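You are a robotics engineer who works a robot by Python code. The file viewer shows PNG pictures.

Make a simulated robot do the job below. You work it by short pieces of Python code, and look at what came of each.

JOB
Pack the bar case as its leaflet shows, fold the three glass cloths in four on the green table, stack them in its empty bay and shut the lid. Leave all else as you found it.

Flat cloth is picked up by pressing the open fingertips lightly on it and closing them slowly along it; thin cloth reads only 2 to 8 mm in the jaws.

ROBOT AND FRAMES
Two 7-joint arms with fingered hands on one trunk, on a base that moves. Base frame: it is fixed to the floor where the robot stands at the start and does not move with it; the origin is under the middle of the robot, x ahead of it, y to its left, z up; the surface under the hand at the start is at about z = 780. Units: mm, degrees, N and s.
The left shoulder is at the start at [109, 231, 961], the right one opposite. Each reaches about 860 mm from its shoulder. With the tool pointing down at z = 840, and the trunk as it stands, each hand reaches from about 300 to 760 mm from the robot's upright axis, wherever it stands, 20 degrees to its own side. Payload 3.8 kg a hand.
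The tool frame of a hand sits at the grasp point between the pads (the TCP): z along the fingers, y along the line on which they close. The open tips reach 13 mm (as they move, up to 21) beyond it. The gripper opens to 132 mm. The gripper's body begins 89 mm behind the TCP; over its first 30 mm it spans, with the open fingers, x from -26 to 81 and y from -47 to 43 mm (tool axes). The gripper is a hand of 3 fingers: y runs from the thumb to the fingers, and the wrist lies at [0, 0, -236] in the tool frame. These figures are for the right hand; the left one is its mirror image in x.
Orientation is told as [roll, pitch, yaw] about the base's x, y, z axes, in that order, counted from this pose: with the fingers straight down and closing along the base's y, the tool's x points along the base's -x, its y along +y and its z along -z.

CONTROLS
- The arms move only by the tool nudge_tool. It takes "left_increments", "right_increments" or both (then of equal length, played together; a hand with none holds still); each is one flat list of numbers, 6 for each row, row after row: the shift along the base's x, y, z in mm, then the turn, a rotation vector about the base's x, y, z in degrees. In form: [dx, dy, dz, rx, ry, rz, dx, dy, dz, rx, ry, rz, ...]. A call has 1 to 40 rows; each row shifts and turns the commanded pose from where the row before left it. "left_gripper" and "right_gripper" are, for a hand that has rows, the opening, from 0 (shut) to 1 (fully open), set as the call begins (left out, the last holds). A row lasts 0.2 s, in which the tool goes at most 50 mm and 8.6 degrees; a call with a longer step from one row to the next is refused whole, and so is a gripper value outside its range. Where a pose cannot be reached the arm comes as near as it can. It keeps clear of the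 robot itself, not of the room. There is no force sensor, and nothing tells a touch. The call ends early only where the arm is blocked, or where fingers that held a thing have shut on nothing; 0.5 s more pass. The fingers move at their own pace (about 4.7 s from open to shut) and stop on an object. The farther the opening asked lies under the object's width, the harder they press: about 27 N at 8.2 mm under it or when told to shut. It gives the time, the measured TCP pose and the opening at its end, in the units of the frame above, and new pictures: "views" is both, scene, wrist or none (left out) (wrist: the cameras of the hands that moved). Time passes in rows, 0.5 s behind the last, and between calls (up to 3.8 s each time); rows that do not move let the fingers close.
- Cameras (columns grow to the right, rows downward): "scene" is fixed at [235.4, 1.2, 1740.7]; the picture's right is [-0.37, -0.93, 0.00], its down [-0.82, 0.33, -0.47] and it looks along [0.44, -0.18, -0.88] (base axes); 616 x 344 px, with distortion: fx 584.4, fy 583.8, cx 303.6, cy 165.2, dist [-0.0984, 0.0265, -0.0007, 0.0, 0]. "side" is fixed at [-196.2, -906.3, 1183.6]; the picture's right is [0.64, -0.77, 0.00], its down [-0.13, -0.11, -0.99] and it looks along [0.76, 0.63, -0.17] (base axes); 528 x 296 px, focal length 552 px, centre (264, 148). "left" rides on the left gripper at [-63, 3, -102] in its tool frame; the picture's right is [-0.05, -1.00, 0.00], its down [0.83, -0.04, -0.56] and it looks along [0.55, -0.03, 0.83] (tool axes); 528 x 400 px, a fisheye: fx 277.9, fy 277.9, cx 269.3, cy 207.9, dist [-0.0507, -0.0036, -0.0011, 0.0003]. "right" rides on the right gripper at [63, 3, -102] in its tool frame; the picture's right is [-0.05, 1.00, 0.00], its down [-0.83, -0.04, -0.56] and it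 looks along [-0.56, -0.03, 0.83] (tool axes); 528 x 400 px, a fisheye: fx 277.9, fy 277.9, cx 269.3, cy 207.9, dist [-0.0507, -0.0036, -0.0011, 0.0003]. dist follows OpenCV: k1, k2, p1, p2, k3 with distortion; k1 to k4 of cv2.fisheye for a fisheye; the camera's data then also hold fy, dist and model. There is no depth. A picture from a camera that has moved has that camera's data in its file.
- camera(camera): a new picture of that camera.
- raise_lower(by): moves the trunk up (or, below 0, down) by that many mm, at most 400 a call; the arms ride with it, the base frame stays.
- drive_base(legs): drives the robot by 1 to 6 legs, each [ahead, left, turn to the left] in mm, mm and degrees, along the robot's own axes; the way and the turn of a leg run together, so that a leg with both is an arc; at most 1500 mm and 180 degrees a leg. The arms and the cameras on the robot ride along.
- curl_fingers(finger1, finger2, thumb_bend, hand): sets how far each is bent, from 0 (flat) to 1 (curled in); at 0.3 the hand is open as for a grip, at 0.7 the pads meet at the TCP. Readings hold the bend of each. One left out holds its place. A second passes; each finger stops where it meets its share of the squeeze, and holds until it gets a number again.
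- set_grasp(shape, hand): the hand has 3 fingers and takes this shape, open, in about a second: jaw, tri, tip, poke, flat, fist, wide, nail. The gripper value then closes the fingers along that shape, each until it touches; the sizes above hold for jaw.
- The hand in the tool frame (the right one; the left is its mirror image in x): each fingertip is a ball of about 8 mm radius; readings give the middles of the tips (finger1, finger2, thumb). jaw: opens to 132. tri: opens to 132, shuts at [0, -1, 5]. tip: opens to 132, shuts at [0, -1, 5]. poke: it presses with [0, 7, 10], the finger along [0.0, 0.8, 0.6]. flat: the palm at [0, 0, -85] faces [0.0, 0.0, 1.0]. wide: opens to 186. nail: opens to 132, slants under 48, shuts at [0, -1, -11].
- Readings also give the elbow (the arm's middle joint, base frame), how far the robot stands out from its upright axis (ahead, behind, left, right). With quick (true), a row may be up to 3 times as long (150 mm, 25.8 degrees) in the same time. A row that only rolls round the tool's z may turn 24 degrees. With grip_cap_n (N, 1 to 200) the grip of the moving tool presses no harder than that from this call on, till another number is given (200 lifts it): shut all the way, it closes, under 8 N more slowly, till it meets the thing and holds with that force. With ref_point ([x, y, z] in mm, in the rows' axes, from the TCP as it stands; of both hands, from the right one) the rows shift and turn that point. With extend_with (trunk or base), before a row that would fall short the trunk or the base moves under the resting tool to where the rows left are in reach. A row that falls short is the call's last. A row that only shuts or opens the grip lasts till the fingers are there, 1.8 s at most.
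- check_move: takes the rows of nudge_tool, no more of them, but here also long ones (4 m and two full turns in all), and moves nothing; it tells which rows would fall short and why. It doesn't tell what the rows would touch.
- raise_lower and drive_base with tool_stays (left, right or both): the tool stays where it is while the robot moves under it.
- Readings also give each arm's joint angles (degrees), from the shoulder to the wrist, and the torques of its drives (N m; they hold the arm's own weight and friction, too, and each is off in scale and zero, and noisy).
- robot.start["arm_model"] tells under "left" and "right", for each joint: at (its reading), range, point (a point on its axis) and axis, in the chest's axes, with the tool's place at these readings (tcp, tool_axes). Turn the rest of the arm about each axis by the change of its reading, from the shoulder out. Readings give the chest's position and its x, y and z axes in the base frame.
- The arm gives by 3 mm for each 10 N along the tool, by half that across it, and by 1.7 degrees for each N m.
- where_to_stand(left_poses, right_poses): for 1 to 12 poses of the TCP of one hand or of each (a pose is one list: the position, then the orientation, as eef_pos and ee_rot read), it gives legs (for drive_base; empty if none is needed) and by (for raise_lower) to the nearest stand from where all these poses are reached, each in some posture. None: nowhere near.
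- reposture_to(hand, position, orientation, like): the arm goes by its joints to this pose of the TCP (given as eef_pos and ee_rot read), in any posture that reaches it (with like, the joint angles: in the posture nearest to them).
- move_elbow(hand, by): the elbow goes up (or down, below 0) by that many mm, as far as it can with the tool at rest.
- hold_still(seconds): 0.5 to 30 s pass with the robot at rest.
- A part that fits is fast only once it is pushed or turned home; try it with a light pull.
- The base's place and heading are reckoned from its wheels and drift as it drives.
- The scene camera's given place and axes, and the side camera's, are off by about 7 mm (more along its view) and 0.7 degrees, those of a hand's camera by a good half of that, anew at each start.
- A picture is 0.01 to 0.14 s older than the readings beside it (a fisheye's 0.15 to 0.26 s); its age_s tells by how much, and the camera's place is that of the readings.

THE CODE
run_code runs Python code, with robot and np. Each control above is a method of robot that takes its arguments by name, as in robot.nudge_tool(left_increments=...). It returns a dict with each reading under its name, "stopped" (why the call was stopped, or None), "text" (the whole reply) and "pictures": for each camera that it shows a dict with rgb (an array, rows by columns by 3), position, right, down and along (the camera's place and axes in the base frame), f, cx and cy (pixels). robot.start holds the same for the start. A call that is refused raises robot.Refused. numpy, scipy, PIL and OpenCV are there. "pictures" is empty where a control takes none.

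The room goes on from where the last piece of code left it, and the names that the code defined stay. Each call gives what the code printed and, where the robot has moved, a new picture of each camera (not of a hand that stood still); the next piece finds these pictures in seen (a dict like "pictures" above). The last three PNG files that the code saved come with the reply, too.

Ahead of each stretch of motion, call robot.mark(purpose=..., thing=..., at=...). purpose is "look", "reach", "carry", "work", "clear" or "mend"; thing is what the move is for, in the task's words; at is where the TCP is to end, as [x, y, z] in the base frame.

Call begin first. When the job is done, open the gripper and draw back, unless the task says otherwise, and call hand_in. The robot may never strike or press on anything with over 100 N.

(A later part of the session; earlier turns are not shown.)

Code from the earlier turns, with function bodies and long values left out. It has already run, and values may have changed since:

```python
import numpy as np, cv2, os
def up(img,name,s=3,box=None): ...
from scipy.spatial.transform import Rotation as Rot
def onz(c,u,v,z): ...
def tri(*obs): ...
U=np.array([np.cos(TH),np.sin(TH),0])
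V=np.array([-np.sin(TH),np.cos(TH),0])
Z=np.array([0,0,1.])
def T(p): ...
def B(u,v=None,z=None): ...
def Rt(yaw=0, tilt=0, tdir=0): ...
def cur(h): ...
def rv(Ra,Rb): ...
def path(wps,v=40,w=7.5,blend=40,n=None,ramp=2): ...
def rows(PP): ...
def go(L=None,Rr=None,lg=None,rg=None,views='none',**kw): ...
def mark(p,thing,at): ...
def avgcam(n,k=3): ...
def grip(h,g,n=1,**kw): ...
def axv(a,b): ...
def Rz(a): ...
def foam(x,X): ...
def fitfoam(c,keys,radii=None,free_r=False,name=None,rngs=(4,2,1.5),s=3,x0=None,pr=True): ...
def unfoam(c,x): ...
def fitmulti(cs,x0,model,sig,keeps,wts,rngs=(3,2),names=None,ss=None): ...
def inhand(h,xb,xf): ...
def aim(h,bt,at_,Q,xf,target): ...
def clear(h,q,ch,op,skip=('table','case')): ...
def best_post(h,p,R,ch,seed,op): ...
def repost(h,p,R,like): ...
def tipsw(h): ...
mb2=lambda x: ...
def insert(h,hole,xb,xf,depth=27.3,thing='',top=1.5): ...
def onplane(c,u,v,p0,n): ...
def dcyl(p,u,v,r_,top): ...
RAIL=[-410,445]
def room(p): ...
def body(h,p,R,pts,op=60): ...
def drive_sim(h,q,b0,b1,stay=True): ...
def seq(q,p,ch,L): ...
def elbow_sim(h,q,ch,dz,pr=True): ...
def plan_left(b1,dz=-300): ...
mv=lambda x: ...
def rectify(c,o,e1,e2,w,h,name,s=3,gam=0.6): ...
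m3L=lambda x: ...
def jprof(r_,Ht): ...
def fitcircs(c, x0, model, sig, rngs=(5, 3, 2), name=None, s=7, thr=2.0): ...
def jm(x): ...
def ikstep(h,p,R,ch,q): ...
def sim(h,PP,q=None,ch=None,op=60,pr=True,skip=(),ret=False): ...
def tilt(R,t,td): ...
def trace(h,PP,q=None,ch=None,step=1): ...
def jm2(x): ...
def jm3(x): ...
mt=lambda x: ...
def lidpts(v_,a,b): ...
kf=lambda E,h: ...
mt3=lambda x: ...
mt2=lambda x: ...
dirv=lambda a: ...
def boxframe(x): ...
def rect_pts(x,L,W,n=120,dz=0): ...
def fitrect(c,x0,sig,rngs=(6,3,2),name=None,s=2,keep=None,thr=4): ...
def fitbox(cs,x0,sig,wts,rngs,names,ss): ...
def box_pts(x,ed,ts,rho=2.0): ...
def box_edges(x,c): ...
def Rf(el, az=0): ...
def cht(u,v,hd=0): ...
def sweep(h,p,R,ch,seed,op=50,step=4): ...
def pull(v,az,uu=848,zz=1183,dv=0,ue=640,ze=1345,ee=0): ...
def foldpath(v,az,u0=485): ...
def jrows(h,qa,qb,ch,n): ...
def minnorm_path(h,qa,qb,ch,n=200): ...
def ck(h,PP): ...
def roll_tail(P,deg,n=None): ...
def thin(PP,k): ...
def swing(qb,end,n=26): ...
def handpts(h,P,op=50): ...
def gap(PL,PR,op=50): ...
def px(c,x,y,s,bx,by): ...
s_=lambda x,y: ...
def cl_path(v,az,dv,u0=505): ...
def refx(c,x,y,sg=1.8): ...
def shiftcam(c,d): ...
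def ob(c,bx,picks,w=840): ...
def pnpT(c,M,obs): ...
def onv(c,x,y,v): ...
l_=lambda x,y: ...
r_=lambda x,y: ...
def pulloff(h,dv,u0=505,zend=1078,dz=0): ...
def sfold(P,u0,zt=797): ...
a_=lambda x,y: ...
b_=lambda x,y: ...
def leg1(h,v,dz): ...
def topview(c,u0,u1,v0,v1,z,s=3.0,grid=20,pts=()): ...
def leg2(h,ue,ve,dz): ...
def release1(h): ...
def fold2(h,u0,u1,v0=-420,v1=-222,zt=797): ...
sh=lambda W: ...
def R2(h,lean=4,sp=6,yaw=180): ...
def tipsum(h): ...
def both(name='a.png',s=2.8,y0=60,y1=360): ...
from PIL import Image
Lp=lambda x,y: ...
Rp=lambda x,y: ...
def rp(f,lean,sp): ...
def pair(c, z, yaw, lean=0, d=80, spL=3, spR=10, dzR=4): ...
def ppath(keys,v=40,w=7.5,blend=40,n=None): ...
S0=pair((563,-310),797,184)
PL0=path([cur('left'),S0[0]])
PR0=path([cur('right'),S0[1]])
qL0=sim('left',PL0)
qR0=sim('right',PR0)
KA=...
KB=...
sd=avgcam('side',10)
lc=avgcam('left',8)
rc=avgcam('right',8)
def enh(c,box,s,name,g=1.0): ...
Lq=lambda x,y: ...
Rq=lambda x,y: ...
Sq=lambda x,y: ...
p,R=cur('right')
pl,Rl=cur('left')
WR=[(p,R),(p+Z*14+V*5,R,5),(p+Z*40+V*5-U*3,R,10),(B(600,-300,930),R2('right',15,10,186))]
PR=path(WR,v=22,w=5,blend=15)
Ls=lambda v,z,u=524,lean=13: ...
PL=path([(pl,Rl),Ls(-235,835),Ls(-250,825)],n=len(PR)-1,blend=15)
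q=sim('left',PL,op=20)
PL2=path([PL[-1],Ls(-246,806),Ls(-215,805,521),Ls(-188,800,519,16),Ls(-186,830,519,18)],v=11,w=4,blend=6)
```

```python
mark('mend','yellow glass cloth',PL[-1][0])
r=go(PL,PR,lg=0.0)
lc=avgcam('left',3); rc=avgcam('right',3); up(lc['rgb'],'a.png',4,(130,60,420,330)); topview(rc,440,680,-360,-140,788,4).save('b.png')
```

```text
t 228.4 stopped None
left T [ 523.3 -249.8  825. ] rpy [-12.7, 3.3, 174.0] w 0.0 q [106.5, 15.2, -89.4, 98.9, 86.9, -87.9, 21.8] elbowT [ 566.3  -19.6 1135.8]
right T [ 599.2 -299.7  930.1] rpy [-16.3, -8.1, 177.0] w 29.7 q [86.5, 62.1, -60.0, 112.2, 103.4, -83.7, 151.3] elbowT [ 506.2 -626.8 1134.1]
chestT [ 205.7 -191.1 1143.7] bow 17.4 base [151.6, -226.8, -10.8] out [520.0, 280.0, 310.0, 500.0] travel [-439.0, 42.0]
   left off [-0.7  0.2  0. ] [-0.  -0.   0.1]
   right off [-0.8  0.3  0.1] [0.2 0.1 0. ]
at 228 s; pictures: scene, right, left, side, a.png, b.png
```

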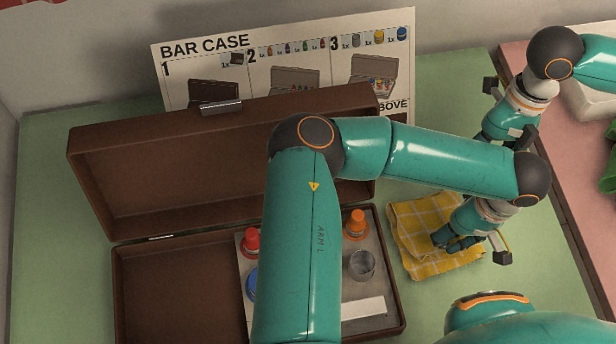

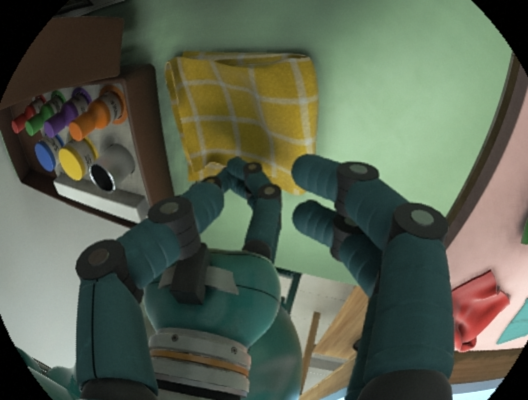

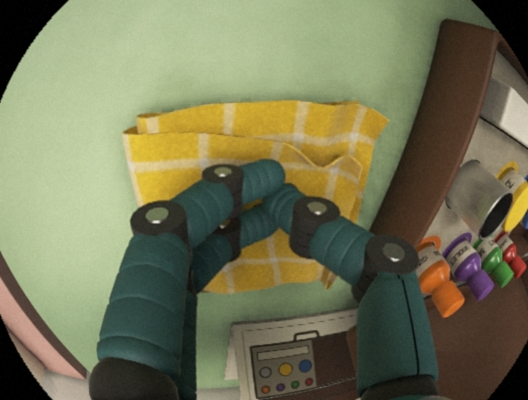

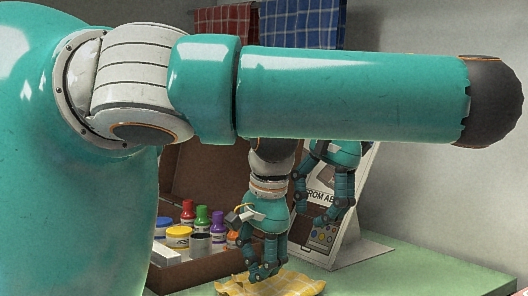

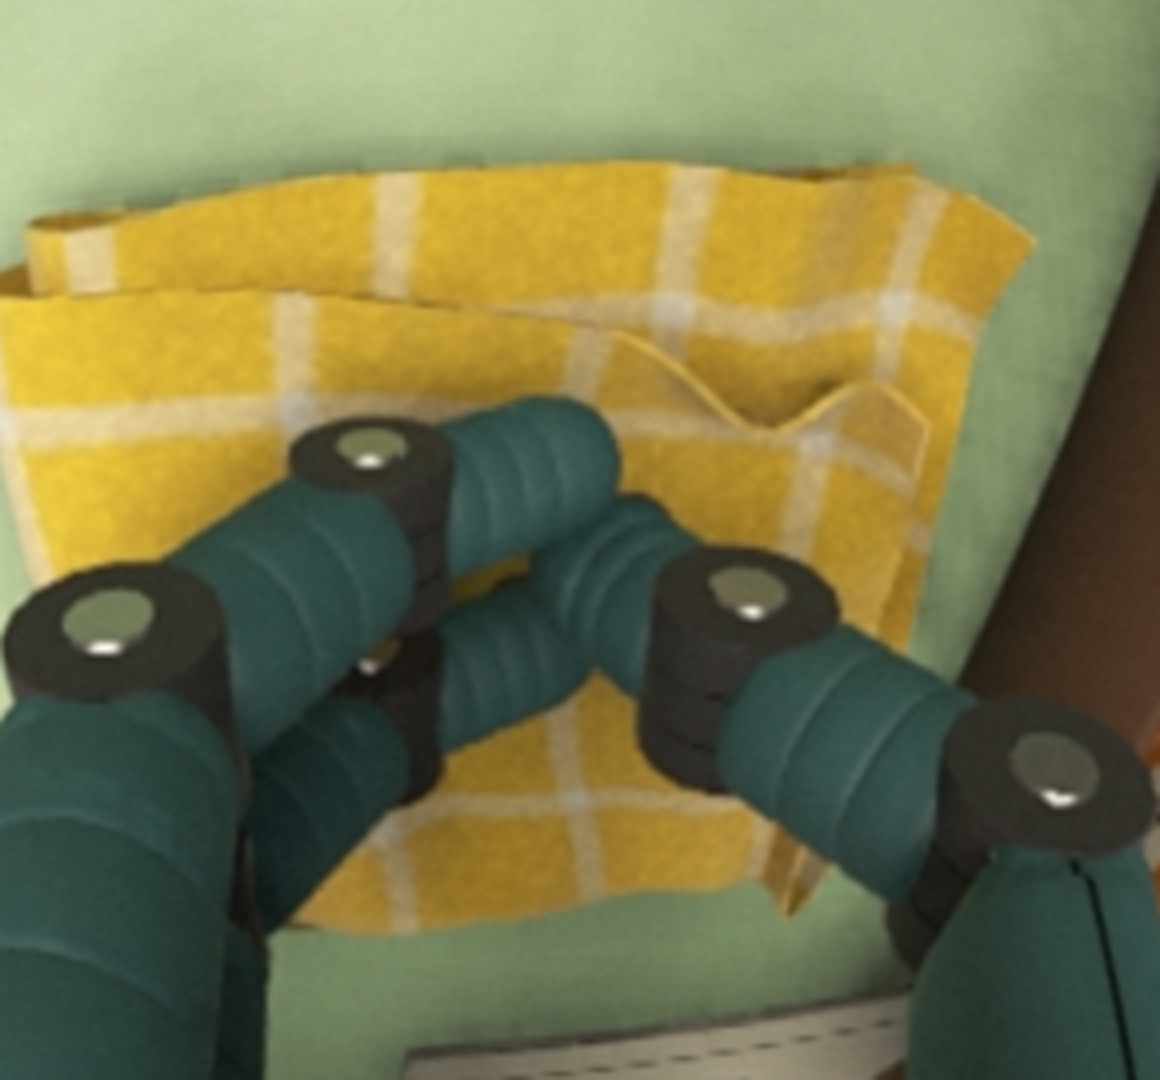

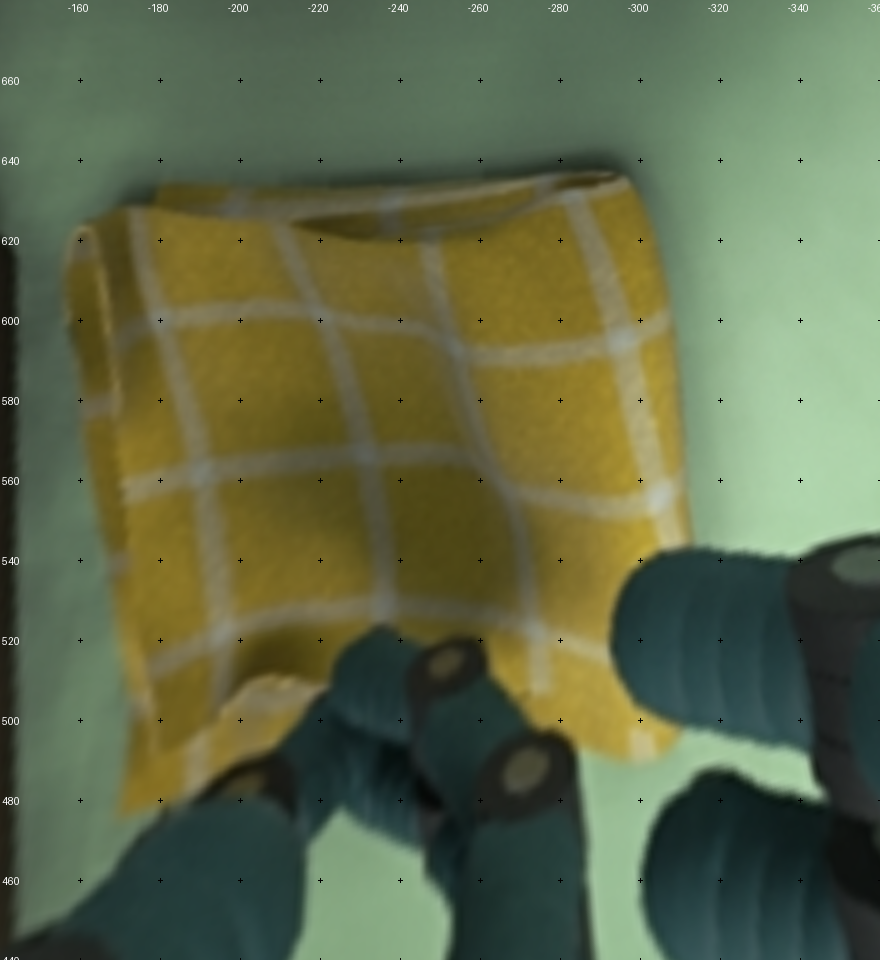

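```python
sc=avgcam('scene',6); sd=avgcam('side',8); lc=avgcam('left',4)
a=topview(sc,440,680,-360,-140,790,3); b=topview(lc,440,680,-360,-140,790,3)
Image.fromarray(np.hstack([np.array(a),np.array(b)])).save('a.png')
up(sd['rgb'],'c.png',10,(205,240,335,296))
```

```text
at 228 s; pictures: a.png, c.png
```

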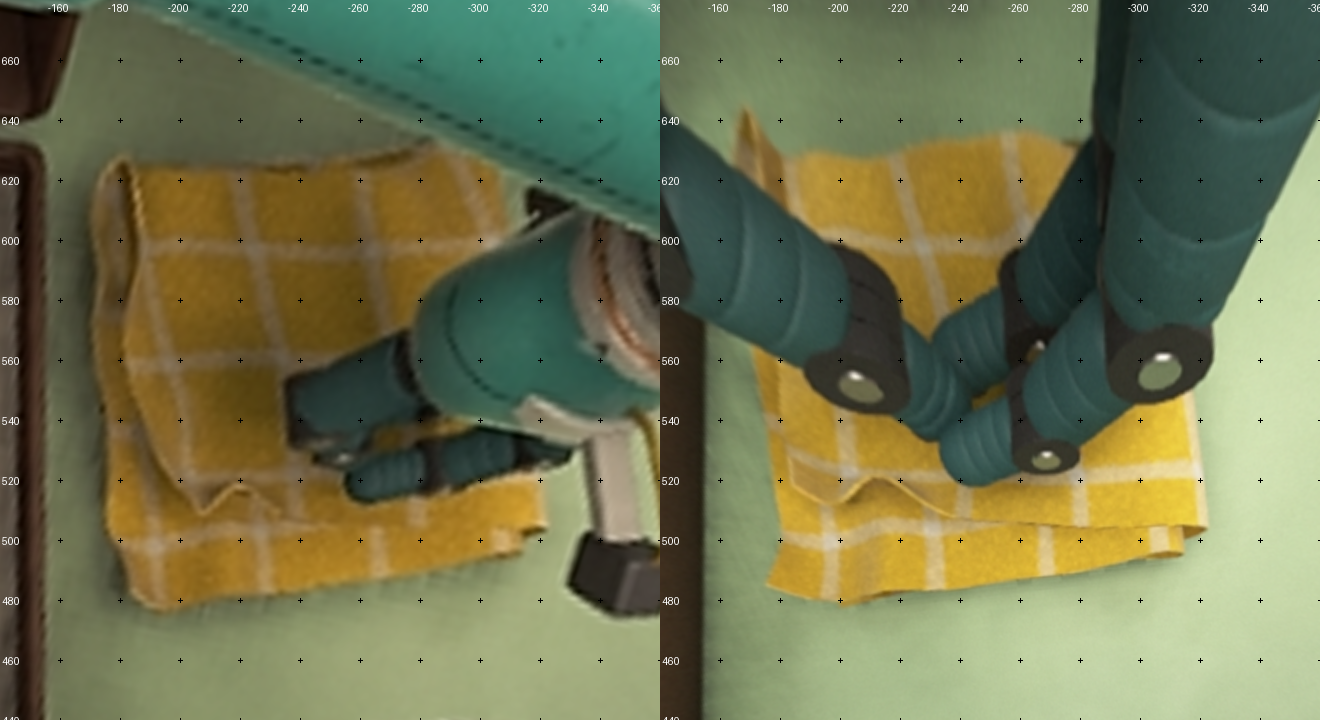

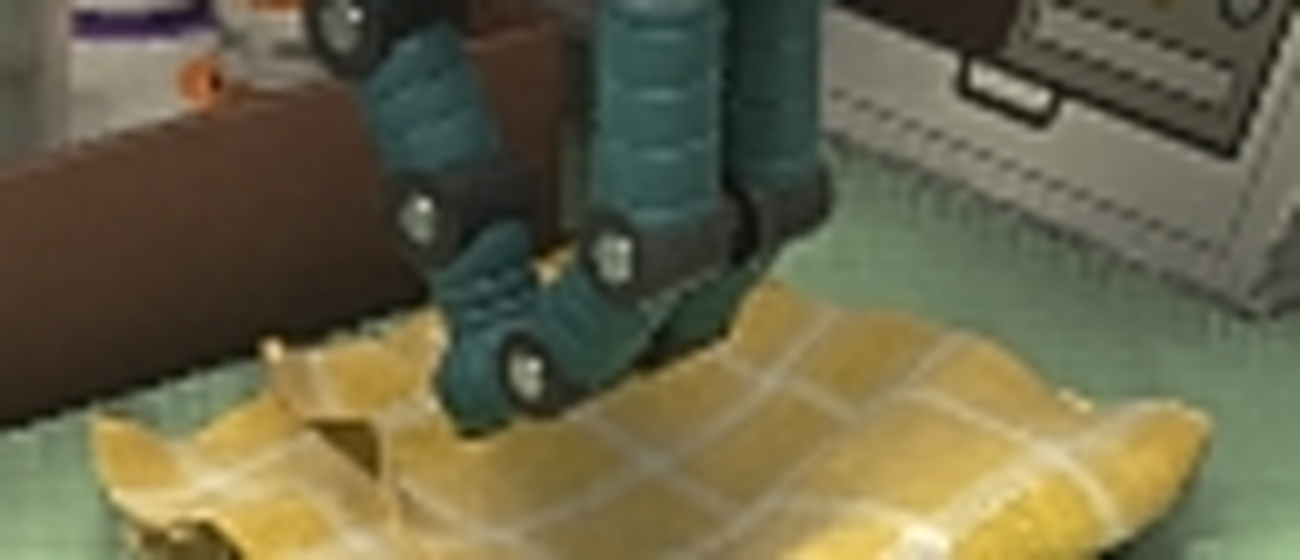

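```python
RAIL[:]=[-110,445]
def spine_keys(u,v,yaw,bite=36,op=38,z=797):
    e=Rz(yaw-180)@V   # from spine into the pack
    th=B(u,v,0)+e*bite
    RL=lambda lean: Rz(yaw-180)@R2('left',lean,0,180)
    a=(th-e*(op/2+8.5)+Z*z,RL(5)); b=(th-e*11+Z*z,RL(12))
    return a,b
a,b=spine_keys(562,-316,188); print(T(a[0]),T(b[0]))
pl,Rl=cur('left'); p,R=cur('right')
WL=[(pl,Rl),(a[0]+Z*45+V*15-U*10,a[1]),(a[0]+Z*22,a[1])]
WR=[(p,R),(B(610,-420,985),Rz(-60)@Rf(-70)),(B(600,-450,1080),Rf(-35,0))]
PR=path(WR,v=35,w=7.5); PL=path(WL,n=len(PR)-1,blend=20)
print(len(PR),gap(PL,PR,38)); qL=sim('left',PL,op=38); qR=sim('right',PR,op=38); print(ck('left',PL),ck('right',PR))
top=cht(191.5,-191)
print('carry')
for nm,W in (('yaw180',[b,(b[0]+Z*60+V*30,b[1]),(B(540,-220,960),R2('left',5,0,186)),(B(520,-100,1030),R2('left',0,0,183)),(B(505,200,1020),R2('left',0,0,180)),(B(505,275,950),R2('left',0,0,180)),(B(505,272,900),R2('left',0,0,180)),(B(505,215,878),R2('left',-0,0,180)),(B(505,172,840),R2('left',25,0,180))]),
             ('yaw90',[b,(b[0]+Z*60+V*30,b[1]),(B(540,-220,960),R2('left',5,0,186)),(B(520,-100,1030),R2('left',0,0,165)),(B(540,200,1020),Rt(100,8,0)),(B(575,200,950),Rt(90,10,0)),(B(575,200,900),Rt(90,10,0)),(B(475,200,840),Rt(90,30,0))])):
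    for ch in (None,top):
        print(nm,ch is top); P_=path(W); q=sim('left',P_,qL,ch,op=10)
```

```text
[ 560.8 -307.6  797. ] [ 558.5 -291.2  797. ]
18 [22 21 18 18 14 10  7  5  5  7 13 13 13 20 31 44 54 59]
left 17 rows err 0.0 q [104.  11. -86.  85.  87. -82.  13.] elb [ 561.  -36. 1120.] margin [ 64.  34.  58.  45.  76.  27. 150.] dq 1 {'table': (22, 'fing', 17)}
right 17 rows err 80.4 q [-54. 115.  90. 144.  63. -69.  80.] elb [ 310. -720. 1260.] margin [12. 32. 57.  0. 61.  0. 21.] dq 110 {}
left hand would fall short: row 12, 13, 14, 15, 16 (row 12: the arm would meet the other arm; short by 5.0 mm and 0.0 degrees; the last pose is in reach with the trunk moved by -50.0 mm; with extend_with the robot looks for a place from which the rows are in reach) right hand would fall short: row 11, 12, 13, 14, 15, 16 (row 11: joint 4 at its end (1 is at the shoulder); short by 3.0 mm and 2.0 degrees; the last pose is in reach with the trunk moved by -150.0 mm; with extend_with the robot looks for a place from which the rows are in reach)
carry
yaw180 False
left 26 rows err 0.0 q [ 77.  85. -80. 139.  68. -95. -15.] elb [ 401.  332. 1160.] margin [ 57.  25.  59.   5.  51.  20. 104.] dq 14 {'table': (11, 'fing', 1), 'case': (-13, 'fing', 26), 'blue': (14, 'fing', 26)}
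yaw180 True
left 26 rows err 0.0 q [ 73.  77. -91. 129.  64. -89. -16.] elb [ 397.  316. 1190.] margin [ 67.  27.  54.  11.  59.  26. 106.] dq 13 {'table': (11, 'fing', 1), 'case': (-13, 'fing', 26), 'blue': (14, 'fing', 26)}
yaw90 False
left 25 rows err 28.7 q [-25. 146. -27. 144. -37. -37. -15.] elb [ 385.  250. 1333.] margin [41.  0. 59.  0. 55. 20. 32.] dq 72 {'table': (11, 'fing', 1), 'case': (-14, 'fing', 25), 'lid': (29, 'fing', 21)}
yaw90 True
left 25 rows err 0.0 q [ 46. 109. -90. 143.  12. -38. -87.] elb [ 234.  363. 1264.] margin [67. 27. 54.  1. 61. 27. 34.] dq 24 {'table': (11, 'fing', 1), 'case': (-14, 'fing', 25), 'lid': (29, 'fing', 21)}
at 228 s; pictures: scene, side
```

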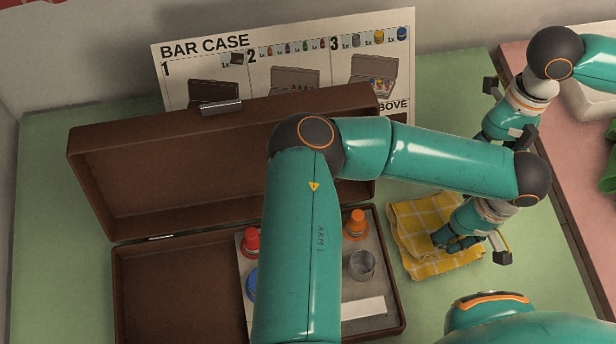

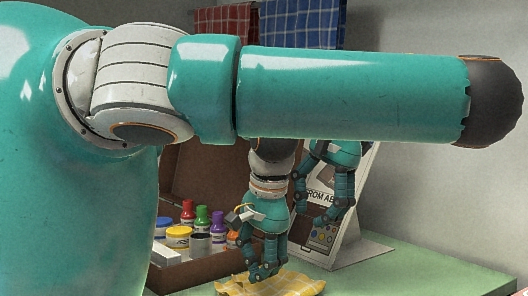

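```python
WR=[(p,R),(B(640,-400,975),tilt(R2('right',0,18,200),0,0)),(B(740,-430,1080),Rf(-40,0))]
PR=path(WR,v=42,w=7.5); n=len(PR)-1
PL=path([(pl,Rl),(B(528,-262,842),R2('left',10,1,187)),(a[0]+Z*45+V*10-U*10,a[1]),(a[0]+Z*22,a[1])],n=n,blend=12)
print(len(PR),gap(PL,PR,38)); qL=sim('left',PL,op=38); qR=sim('right',PR,op=38); print(ck('left',PL),ck('right',PR))
print(robot.check_move(left_increments=rows(PL),right_increments=rows(PR))['text'][:500])
```

```text
19 [22 26 37 62 73 73 70 65 62 59 58 58 60 62 65 71 78 83 84]
left 18 rows err 0.0 q [104.  11. -86.  85.  87. -82.  13.] elb [ 561.  -36. 1120.] margin [ 63.  34.  58.  45.  76.  27. 150.] dq 1 {'table': (22, 'fing', 18)}
right 18 rows err 0.0 q [105.  87. -74. 130.  58. -70.  77.] elb [ 416. -692. 1240.] margin [60. 60. 73. 14. 56. 12. 24.] dq 9 {}
left hand would fall short: row 13, 14, 15, 16, 17 (row 13: the arm would meet the other arm; short by 5.0 mm and 0.0 degrees; the last pose is in reach with the trunk moved by -50.0 mm; with extend_with the robot looks for a place from which the rows are in reach) every row is in reach
every row is in reach
left fingertips at the last pose, as now bent (base frame): [[477.0, -416.0, 814.0], [501.0, -419.0, 814.0], [489.0, -409.0, 816.0]]
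right fingertips at the last pose, as now bent (base frame): [[661.0, -561.0, 1095.0], [656.0, -584.0, 1095.0], [628.0, -567.0, 1059.0]]
at 228 s; pictures: scene, side
```

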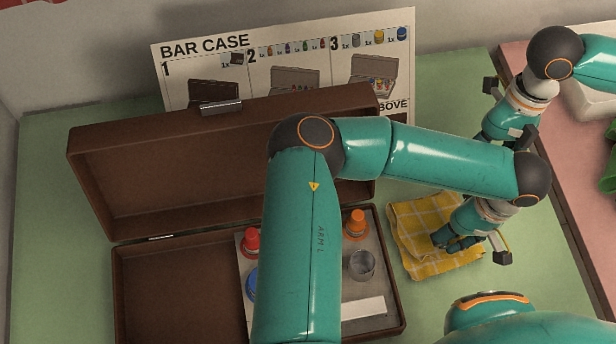

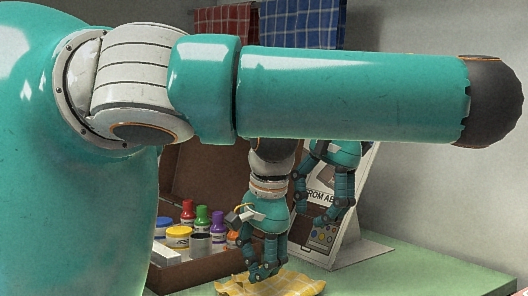

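```python
mark('reach','folded yellow glass cloth',a[0])
r=go(PL,PR,lg=0.29,rg=0.38)
lc=avgcam('left',3); sd=avgcam('side',4); sc=avgcam('scene',3)
topview(lc,460,660,-380,-160,790,4,pts=[T(t)[:2] for t in tipsw('left')]).save('a.png'); print([T(t).round(1) for t in tipsw('left')],tipsum('left'))
up(sd['rgb'],'c.png',8,(205,220,355,296))
```

```text
t 232.3 stopped None
left T [ 561.2 -307.3  818.4] rpy [-5.4, 0.2, 176.6] w 37.6 q [104.2, 11.1, -85.8, 84.6, 86.6, -83.2, 13.1] elbowT [ 560.8  -38.  1119. ]
right T [ 740.3 -430.5 1080.9] rpy [50.3, -0.3, -101.4] w 50.2 q [99.5, 86.4, -66.5, 130.1, 57.3, -72.7, 75.6] elbowT [ 418.8 -694.5 1227. ]
chestT [ 205.6 -191.3 1144. ] bow 17.3 base [151.6, -226.8, -10.8] out [580.0, 280.0, 310.0, 570.0] travel [-439.0, 42.0]
   left off [ 0.4  0.3 -0.6] [ 0.4 -0.2  0.1]
   right off [ 0.3 -0.5  0.9] [-0.4 -0.2  0.1]
[array([ 552.5, -335.3,  810. ]), array([ 577. , -331.5,  810.5]), array([ 557.2, -279.9,  817.5])] ([[-12.6, 27.2, 5.8], [12.2, 26.8, 5.4], [-0.1, -27.5, 3.5]], [16.2, 2.6, 7.4, 0.1, -0.1, -0.1, -0.2])
at 232 s; pictures: scene, right, left, side, a.png, c.png
```

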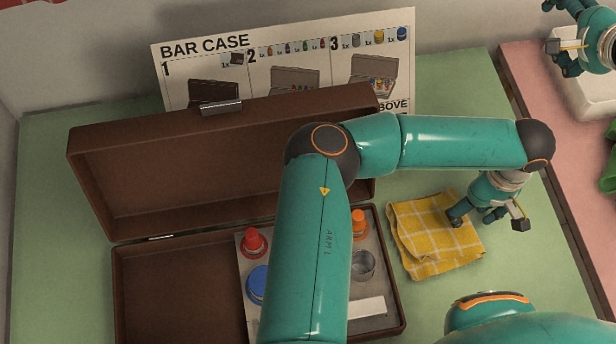

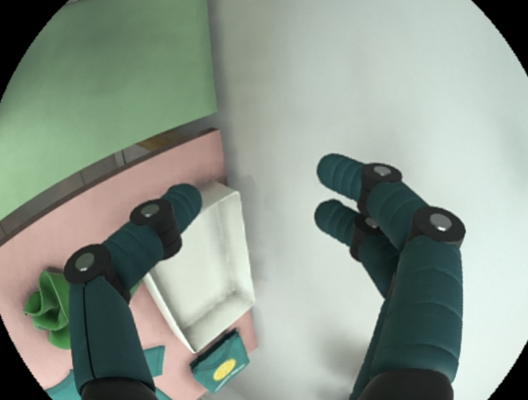

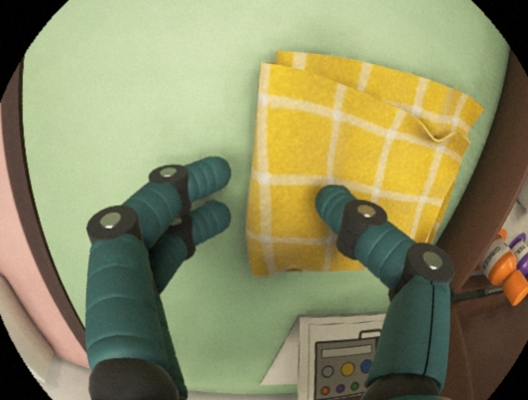

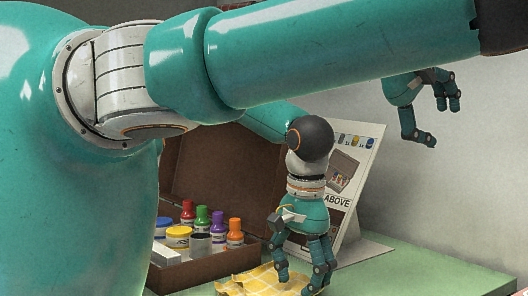

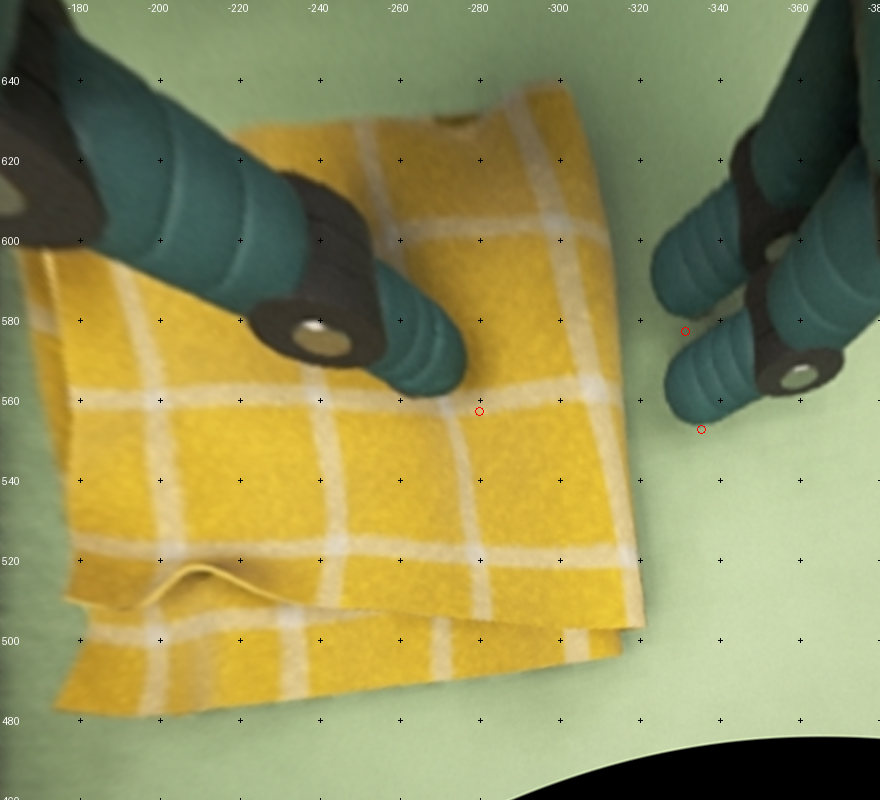

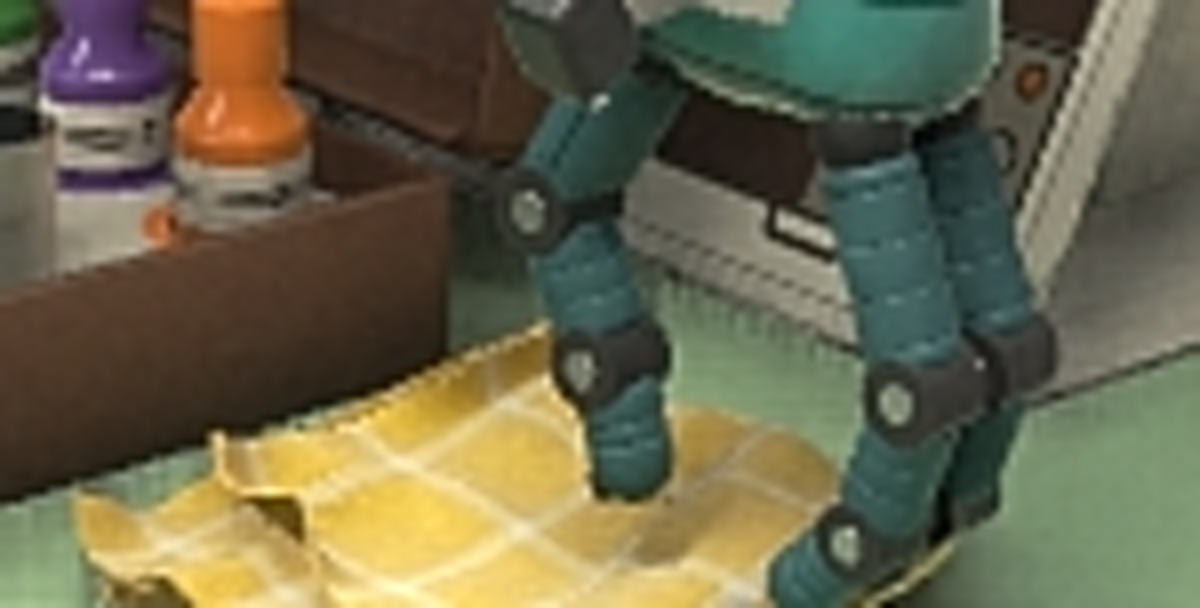

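```python
def spine_keys(u,v,yaw,bite=36,op=38,z=797,l0=3.5,l1=10):
    e=Rz(yaw-180)@V; th=B(u,v,0)+e*bite
    RL=lambda lean: Rz(yaw-180)@R2('left',lean,0,180)
    return (th-e*(op/2+8.5)+Z*z,RL(l0)),(th-e*11+Z*(z-0.3),RL(l1))
def lerp(a,b,t): return (a[0]+(b[0]-a[0])*t, Rot.from_rotvec(rv(a[1],b[1])*t).as_matrix()@a[1])
a,b=spine_keys(562,-316,188)
r=go(path([cur('left'),a],v=8))
print(tipsum('left'),[T(t).round(1) for t in tipsw('left')])
PL=[cur('left')]; a_=PL[0]; b_=(a_[0]+b[0]-a[0],b[1])
PL+=[lerp(a_,b_,min(1,i/6)) for i in range(1,10)]
r=go(PL,lg=0.0,grip_cap_n=22); print(tipsum('left'),[T(t).round(1) for t in tipsw('left')])
lc=avgcam('left',3); sd=avgcam('side',4)
up(lc['rgb'],'a.png',4,(170,30,490,310)); up(sd['rgb'],'c.png',8,(205,220,355,296))
```

```text
t 233.6 stopped None
left T [ 560.6 -308.1  797.2] rpy [-3.4, -0.4, 176.5] w 37.6 q [102.5, 11.6, -87.6, 84.7, 85.3, -79.2, 12.8] elbowT [ 560.5  -31.7 1108.1]
chestT [ 205.8 -191.2 1143.7] bow 17.4 base [151.6, -226.8, -10.8] out [580.0, 280.0, 310.0, 570.0] travel [-439.0, 42.0]
   left off [-0.2 -0.5  0.2] [-0.1  0.4  0. ]
([[-12.6, 27.2, 5.8], [12.2, 26.8, 5.4], [-0.1, -27.5, 3.5]], [16.0, 3.0, 7.3, 0.6, -0.1, -0.0, -0.2]) [array([ 551.8, -336.4,  789.9]), array([ 576.3, -332.6,  790.1]), array([ 556.6, -280.7,  795.3])]
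t 235.9 stopped None
left T [ 558.2 -291.7  797.4] rpy [-10.1, 0.1, 176.5] w 0.0 q [103.7, 9.5, -89.0, 82.2, 87.5, -84.5, 12.3] elbowT [ 558.   -44.6 1110.8]
chestT [ 205.8 -191.2 1143.7] bow 17.4 base [151.6, -226.8, -10.8] out [580.0, 280.0, 310.0, 570.0] travel [-439.0, 42.0]
   left off [-0.1  0.1  0.5] [ 0.1 -0.1  0. ]
([[-12.3, 6.2, 6.8], [11.4, 5.4, 6.4], [-0.1, -10.0, 4.7]], [16.2, 3.4, 7.3, -0.1, 0.0, -0.2, -0.2]) [array([ 546.7, -298.3,  789.6]), array([ 570. , -294.2,  790.2]), array([ 556.6, -281.1,  794.5])]
at 236 s; pictures: scene, left, side, a.png, c.png
```

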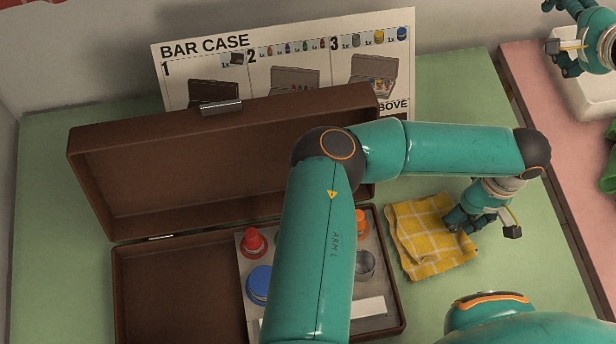

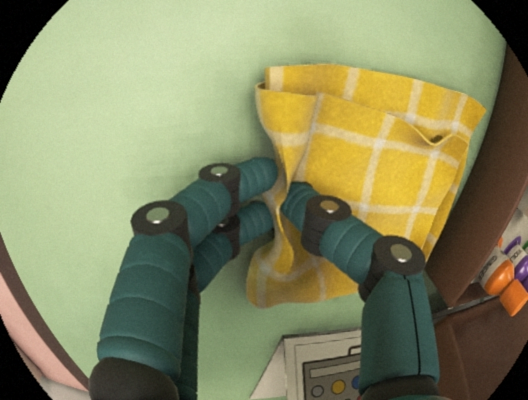

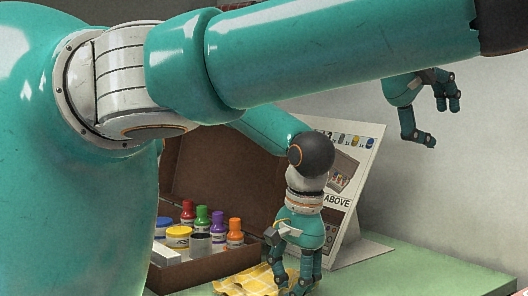

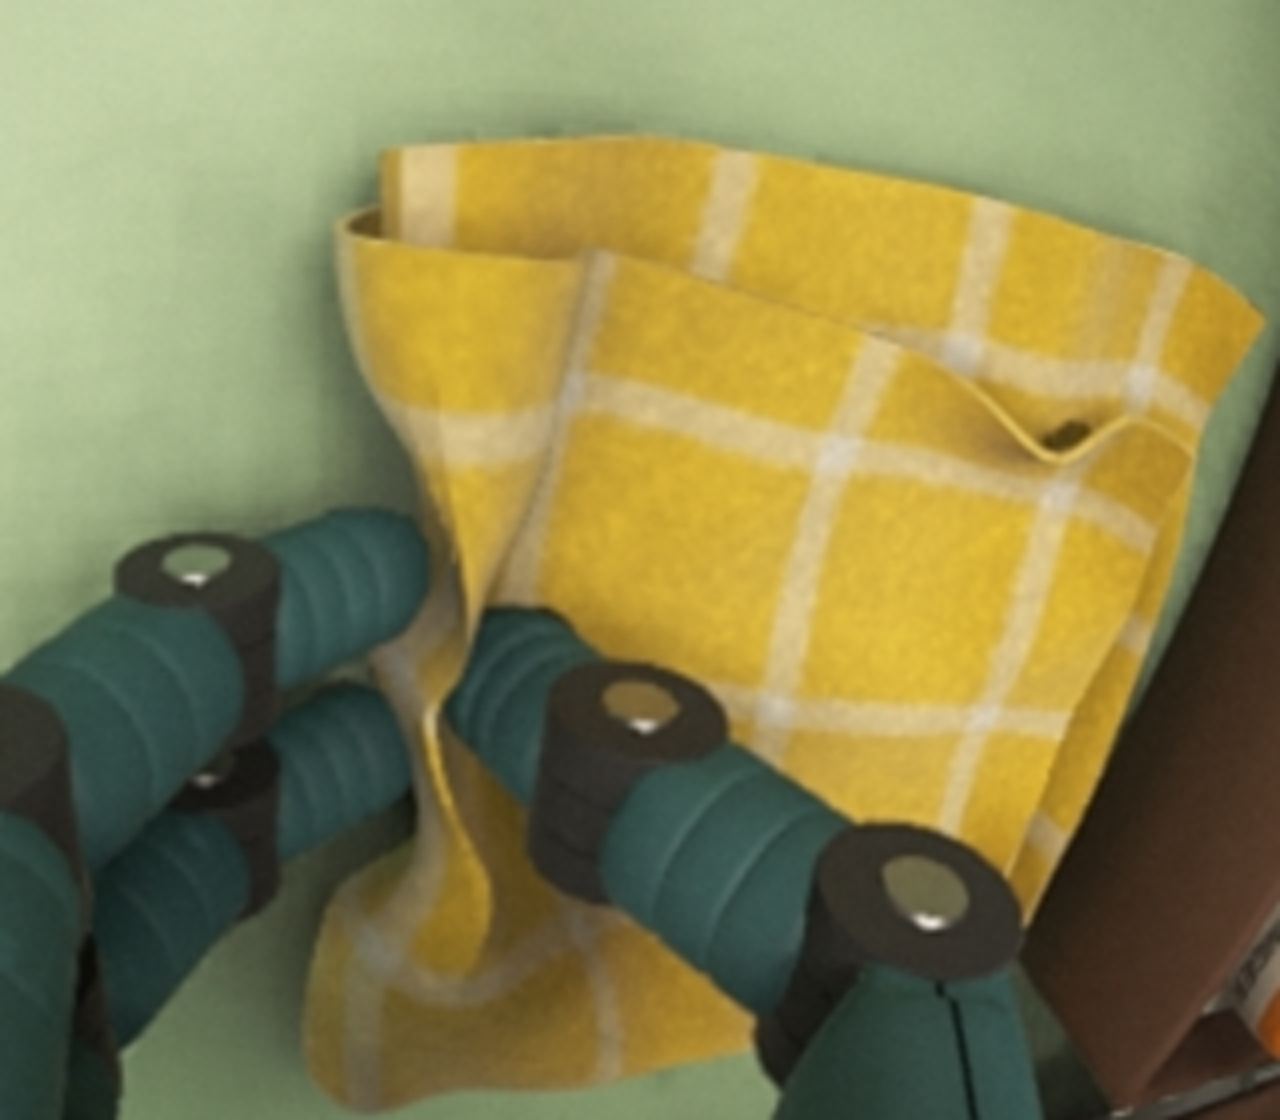

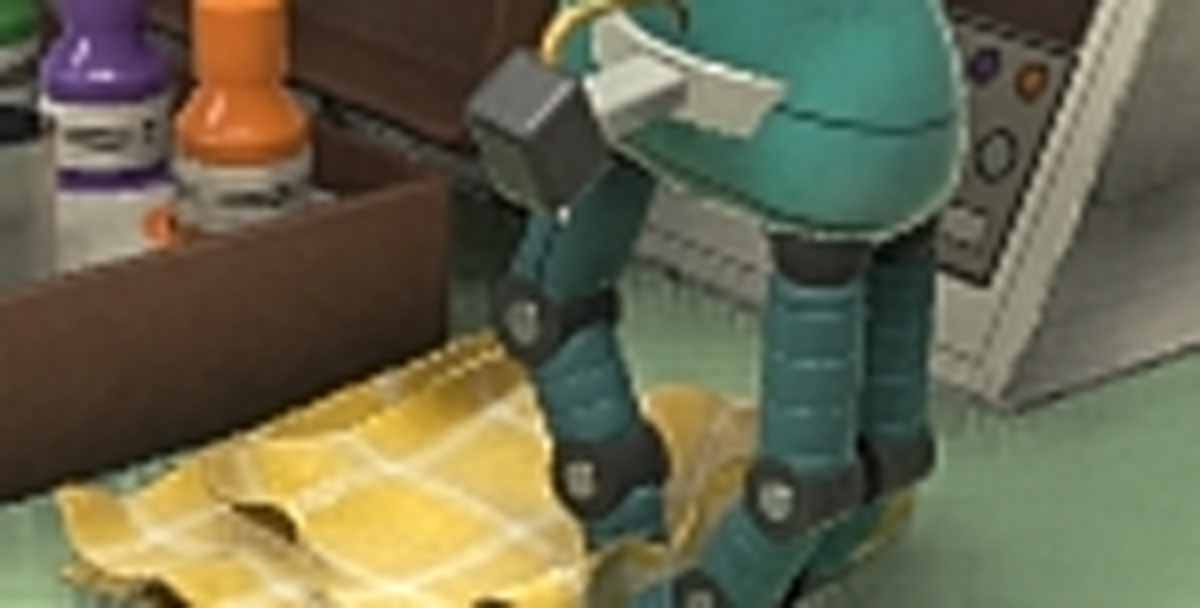

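```python
pl,Rl=cur('left'); e=Rz(8)@V
W=[(pl,Rl),(pl+Z*30+e*6,Rl),(pl+Z*75+e*30,R2('left',8,0,187)),(pl+Z*125+e*65-U*10,R2('left',5,0,186))]
PL=path(W,v=20,blend=20); sim('left',PL,op=5); print(ck('left',PL))
mark('carry','folded yellow glass cloth',B(505,175,840))
r=go(PL); print(tipsum('left'))
lc=avgcam('left',3); sd=avgcam('side',4); sc=avgcam('scene',3)
up(lc['rgb'],'a.png',4,(130,30,450,330)); up(sd['rgb'],'c.png',7,(195,170,345,296)); up(sc['rgb'],'b.png',6,(370,160,530,300))
```

```text
left 10 rows err 0.0 q [111.  29. -79. 108.  95. -89.  18.] elb [ 572.   48. 1187.] margin [ 59.  33.  58.  36.  69.  26. 154.] dq 4 {'table': (7, 'fing', 1)}
every row is in reach
t 238.3 stopped None
left T [ 539.4 -227.2  922. ] rpy [-4.8, 0.8, 174.3] w 0.0 q [110.5, 29.3, -78.8, 108.7, 94.7, -88.9, 17.9] elbowT [ 571.8   49.1 1186.1]
chestT [ 205.8 -191.1 1143.5] bow 17.4 base [151.6, -226.8, -10.8] out [580.0, 280.0, 320.0, 570.0] travel [-439.0, 42.0]
   left off [ 0.3  0.1 -0.4] [-0.2 -0.3 -0.2]
([[-12.3, 6.2, 6.8], [11.8, 5.0, 5.9], [-0.1, -10.0, 4.7]], [16.0, 3.0, 7.7, -1.0, 0.1, -0.2, -0.2])
at 238 s; pictures: scene, left, side, a.png, c.png, b.png
```

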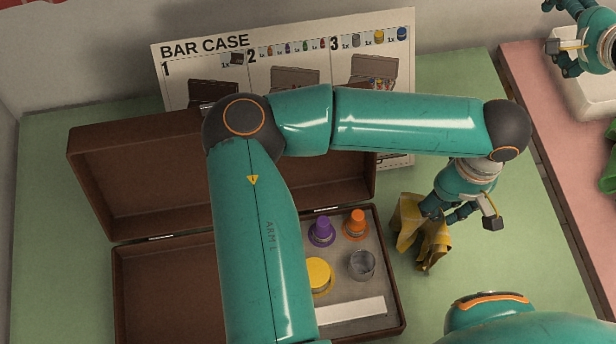

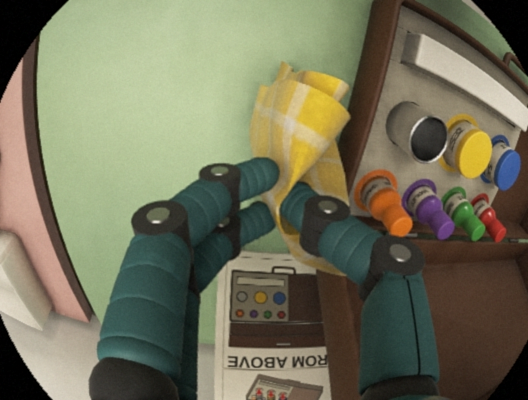

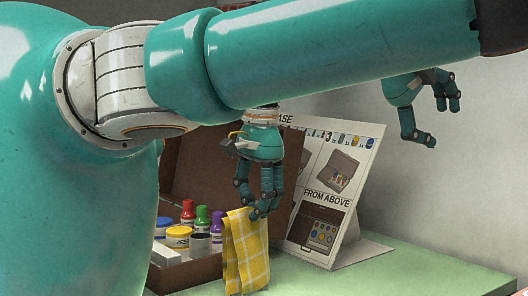

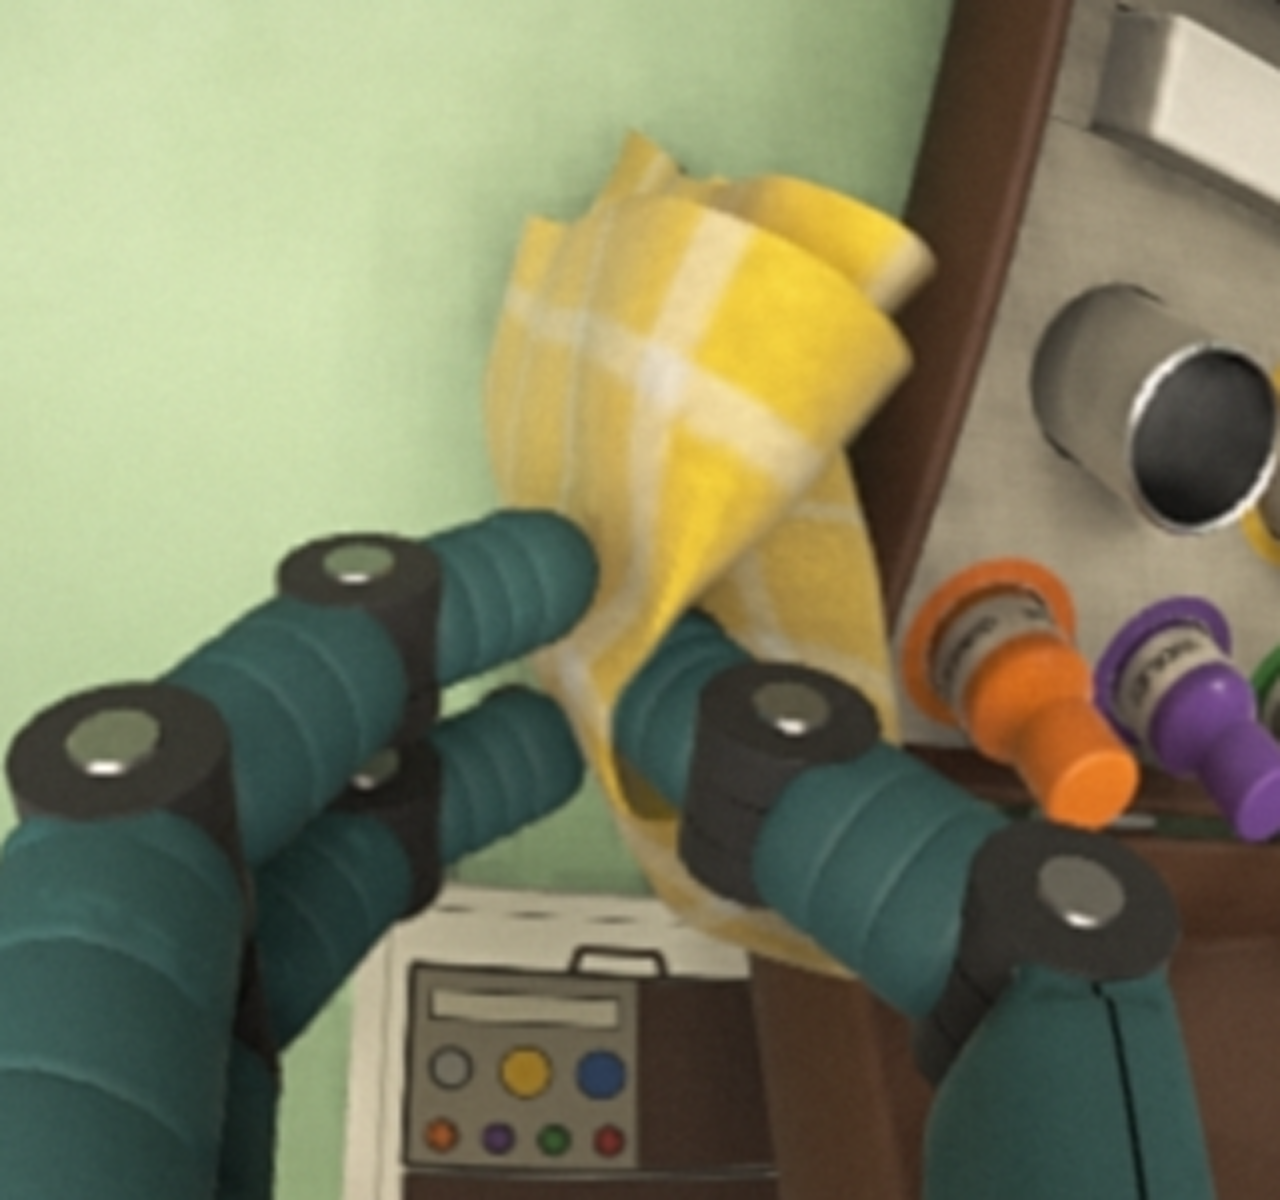

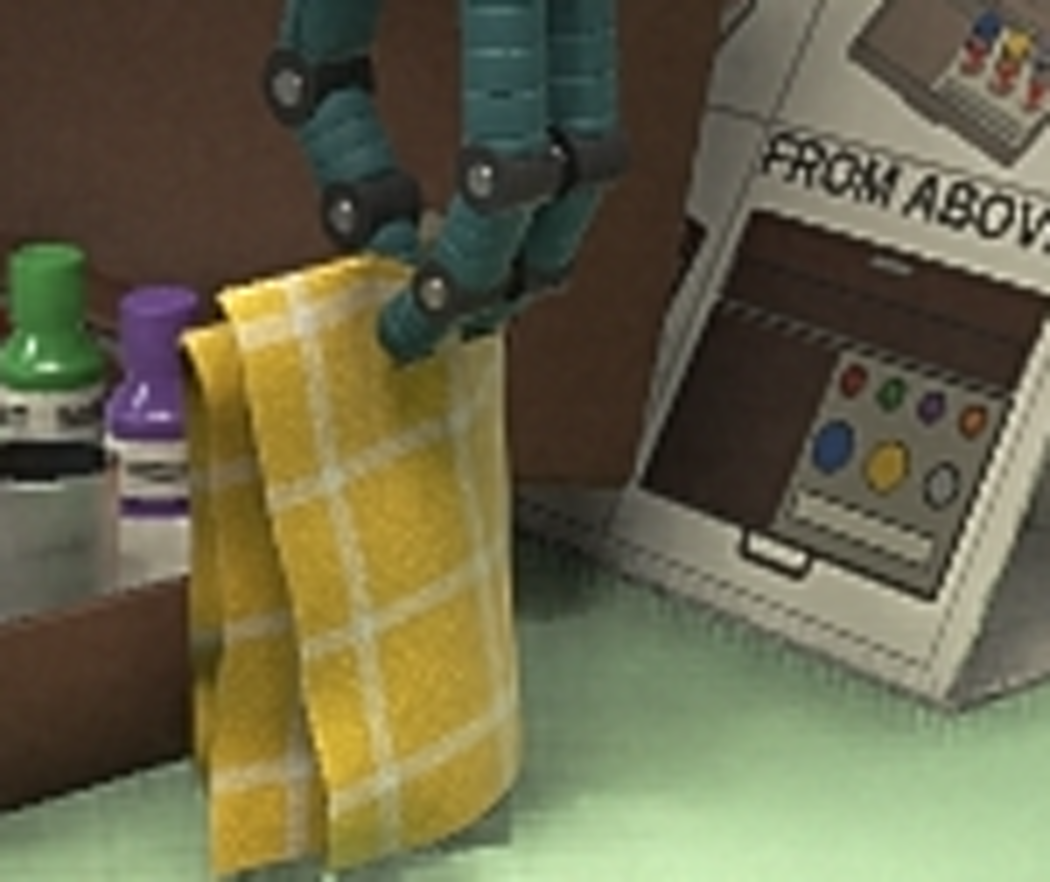

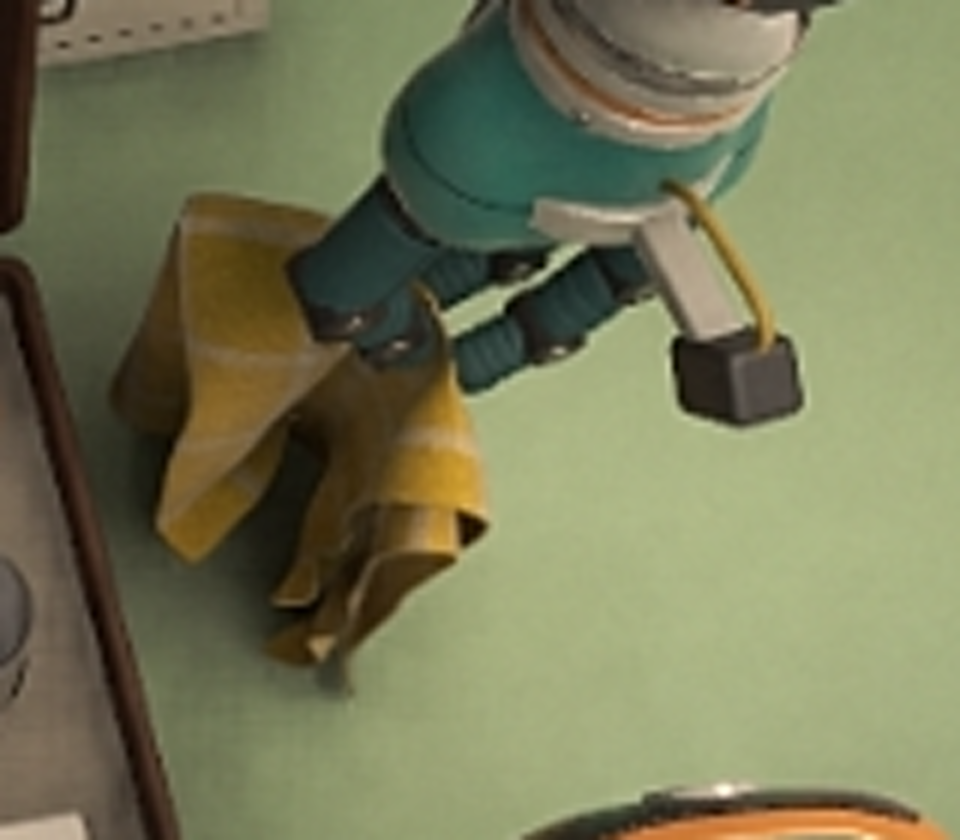

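```python
Lq=lambda x,y: px(lc,x,y,4,130,30); Sq=lambda x,y: px(sd,x,y,7,195,170); Cq=lambda x,y: px(sc,x,y,6,370,160)
for nm,obs in [('outer spine end',(Lq(912,360),Sq(222,293),Cq(410,505))),('inner spine end',(Lq(935,262),Sq(185,338),Cq(365,570))),('L2 corner',(Lq(635,132),Sq(212,875),Cq(325,660))),('L1 corner',(Lq(530,218),Sq(330,868)))]:
    o=tri(*obs); print(nm,T(o[0]),o[1])
for nm,q_ in [('far low',Cq(190,560)),('far low2',Cq(110,400)),('far top',Cq(190,205)),('near low',Cq(270,650)),('near low2',Cq(275,602))]:
    print(nm,[T(onz(*q_,z)).round(0) for z in (790,810,900)])
topview(sc,370,650,60,330,789,3.5).save('a.png')
```

```text
outer spine end [ 492.4 -202.7  925.7] [2.4, 0.7, 2.3]
inner spine end [ 484.7 -194.   911.5] [1.4, 3.5, 4.6]
L2 corner [ 488.6 -208.1  784.2] [3.0, 3.8, 6.4]
L1 corner [ 507.4 -226.9  785.4] [1.1, 1.1]
far low [array([ 530., -178.,  790.]), array([ 524., -173.,  810.]), array([ 495., -152.,  900.])]
far low2 [array([ 582., -168.,  790.]), array([ 575., -163.,  810.]), array([ 541., -143.,  900.])]
far top [array([ 639., -207.,  790.]), array([ 630., -202.,  810.]), array([ 591., -178.,  900.])]
near low [array([ 499., -193.,  790.]), array([ 494., -188.,  810.]), array([ 468., -166.,  900.])]
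near low2 [array([ 513., -199.,  790.]), array([ 507., -193.,  810.]), array([ 480., -170.,  900.])]
at 238 s; pictures: a.png
```

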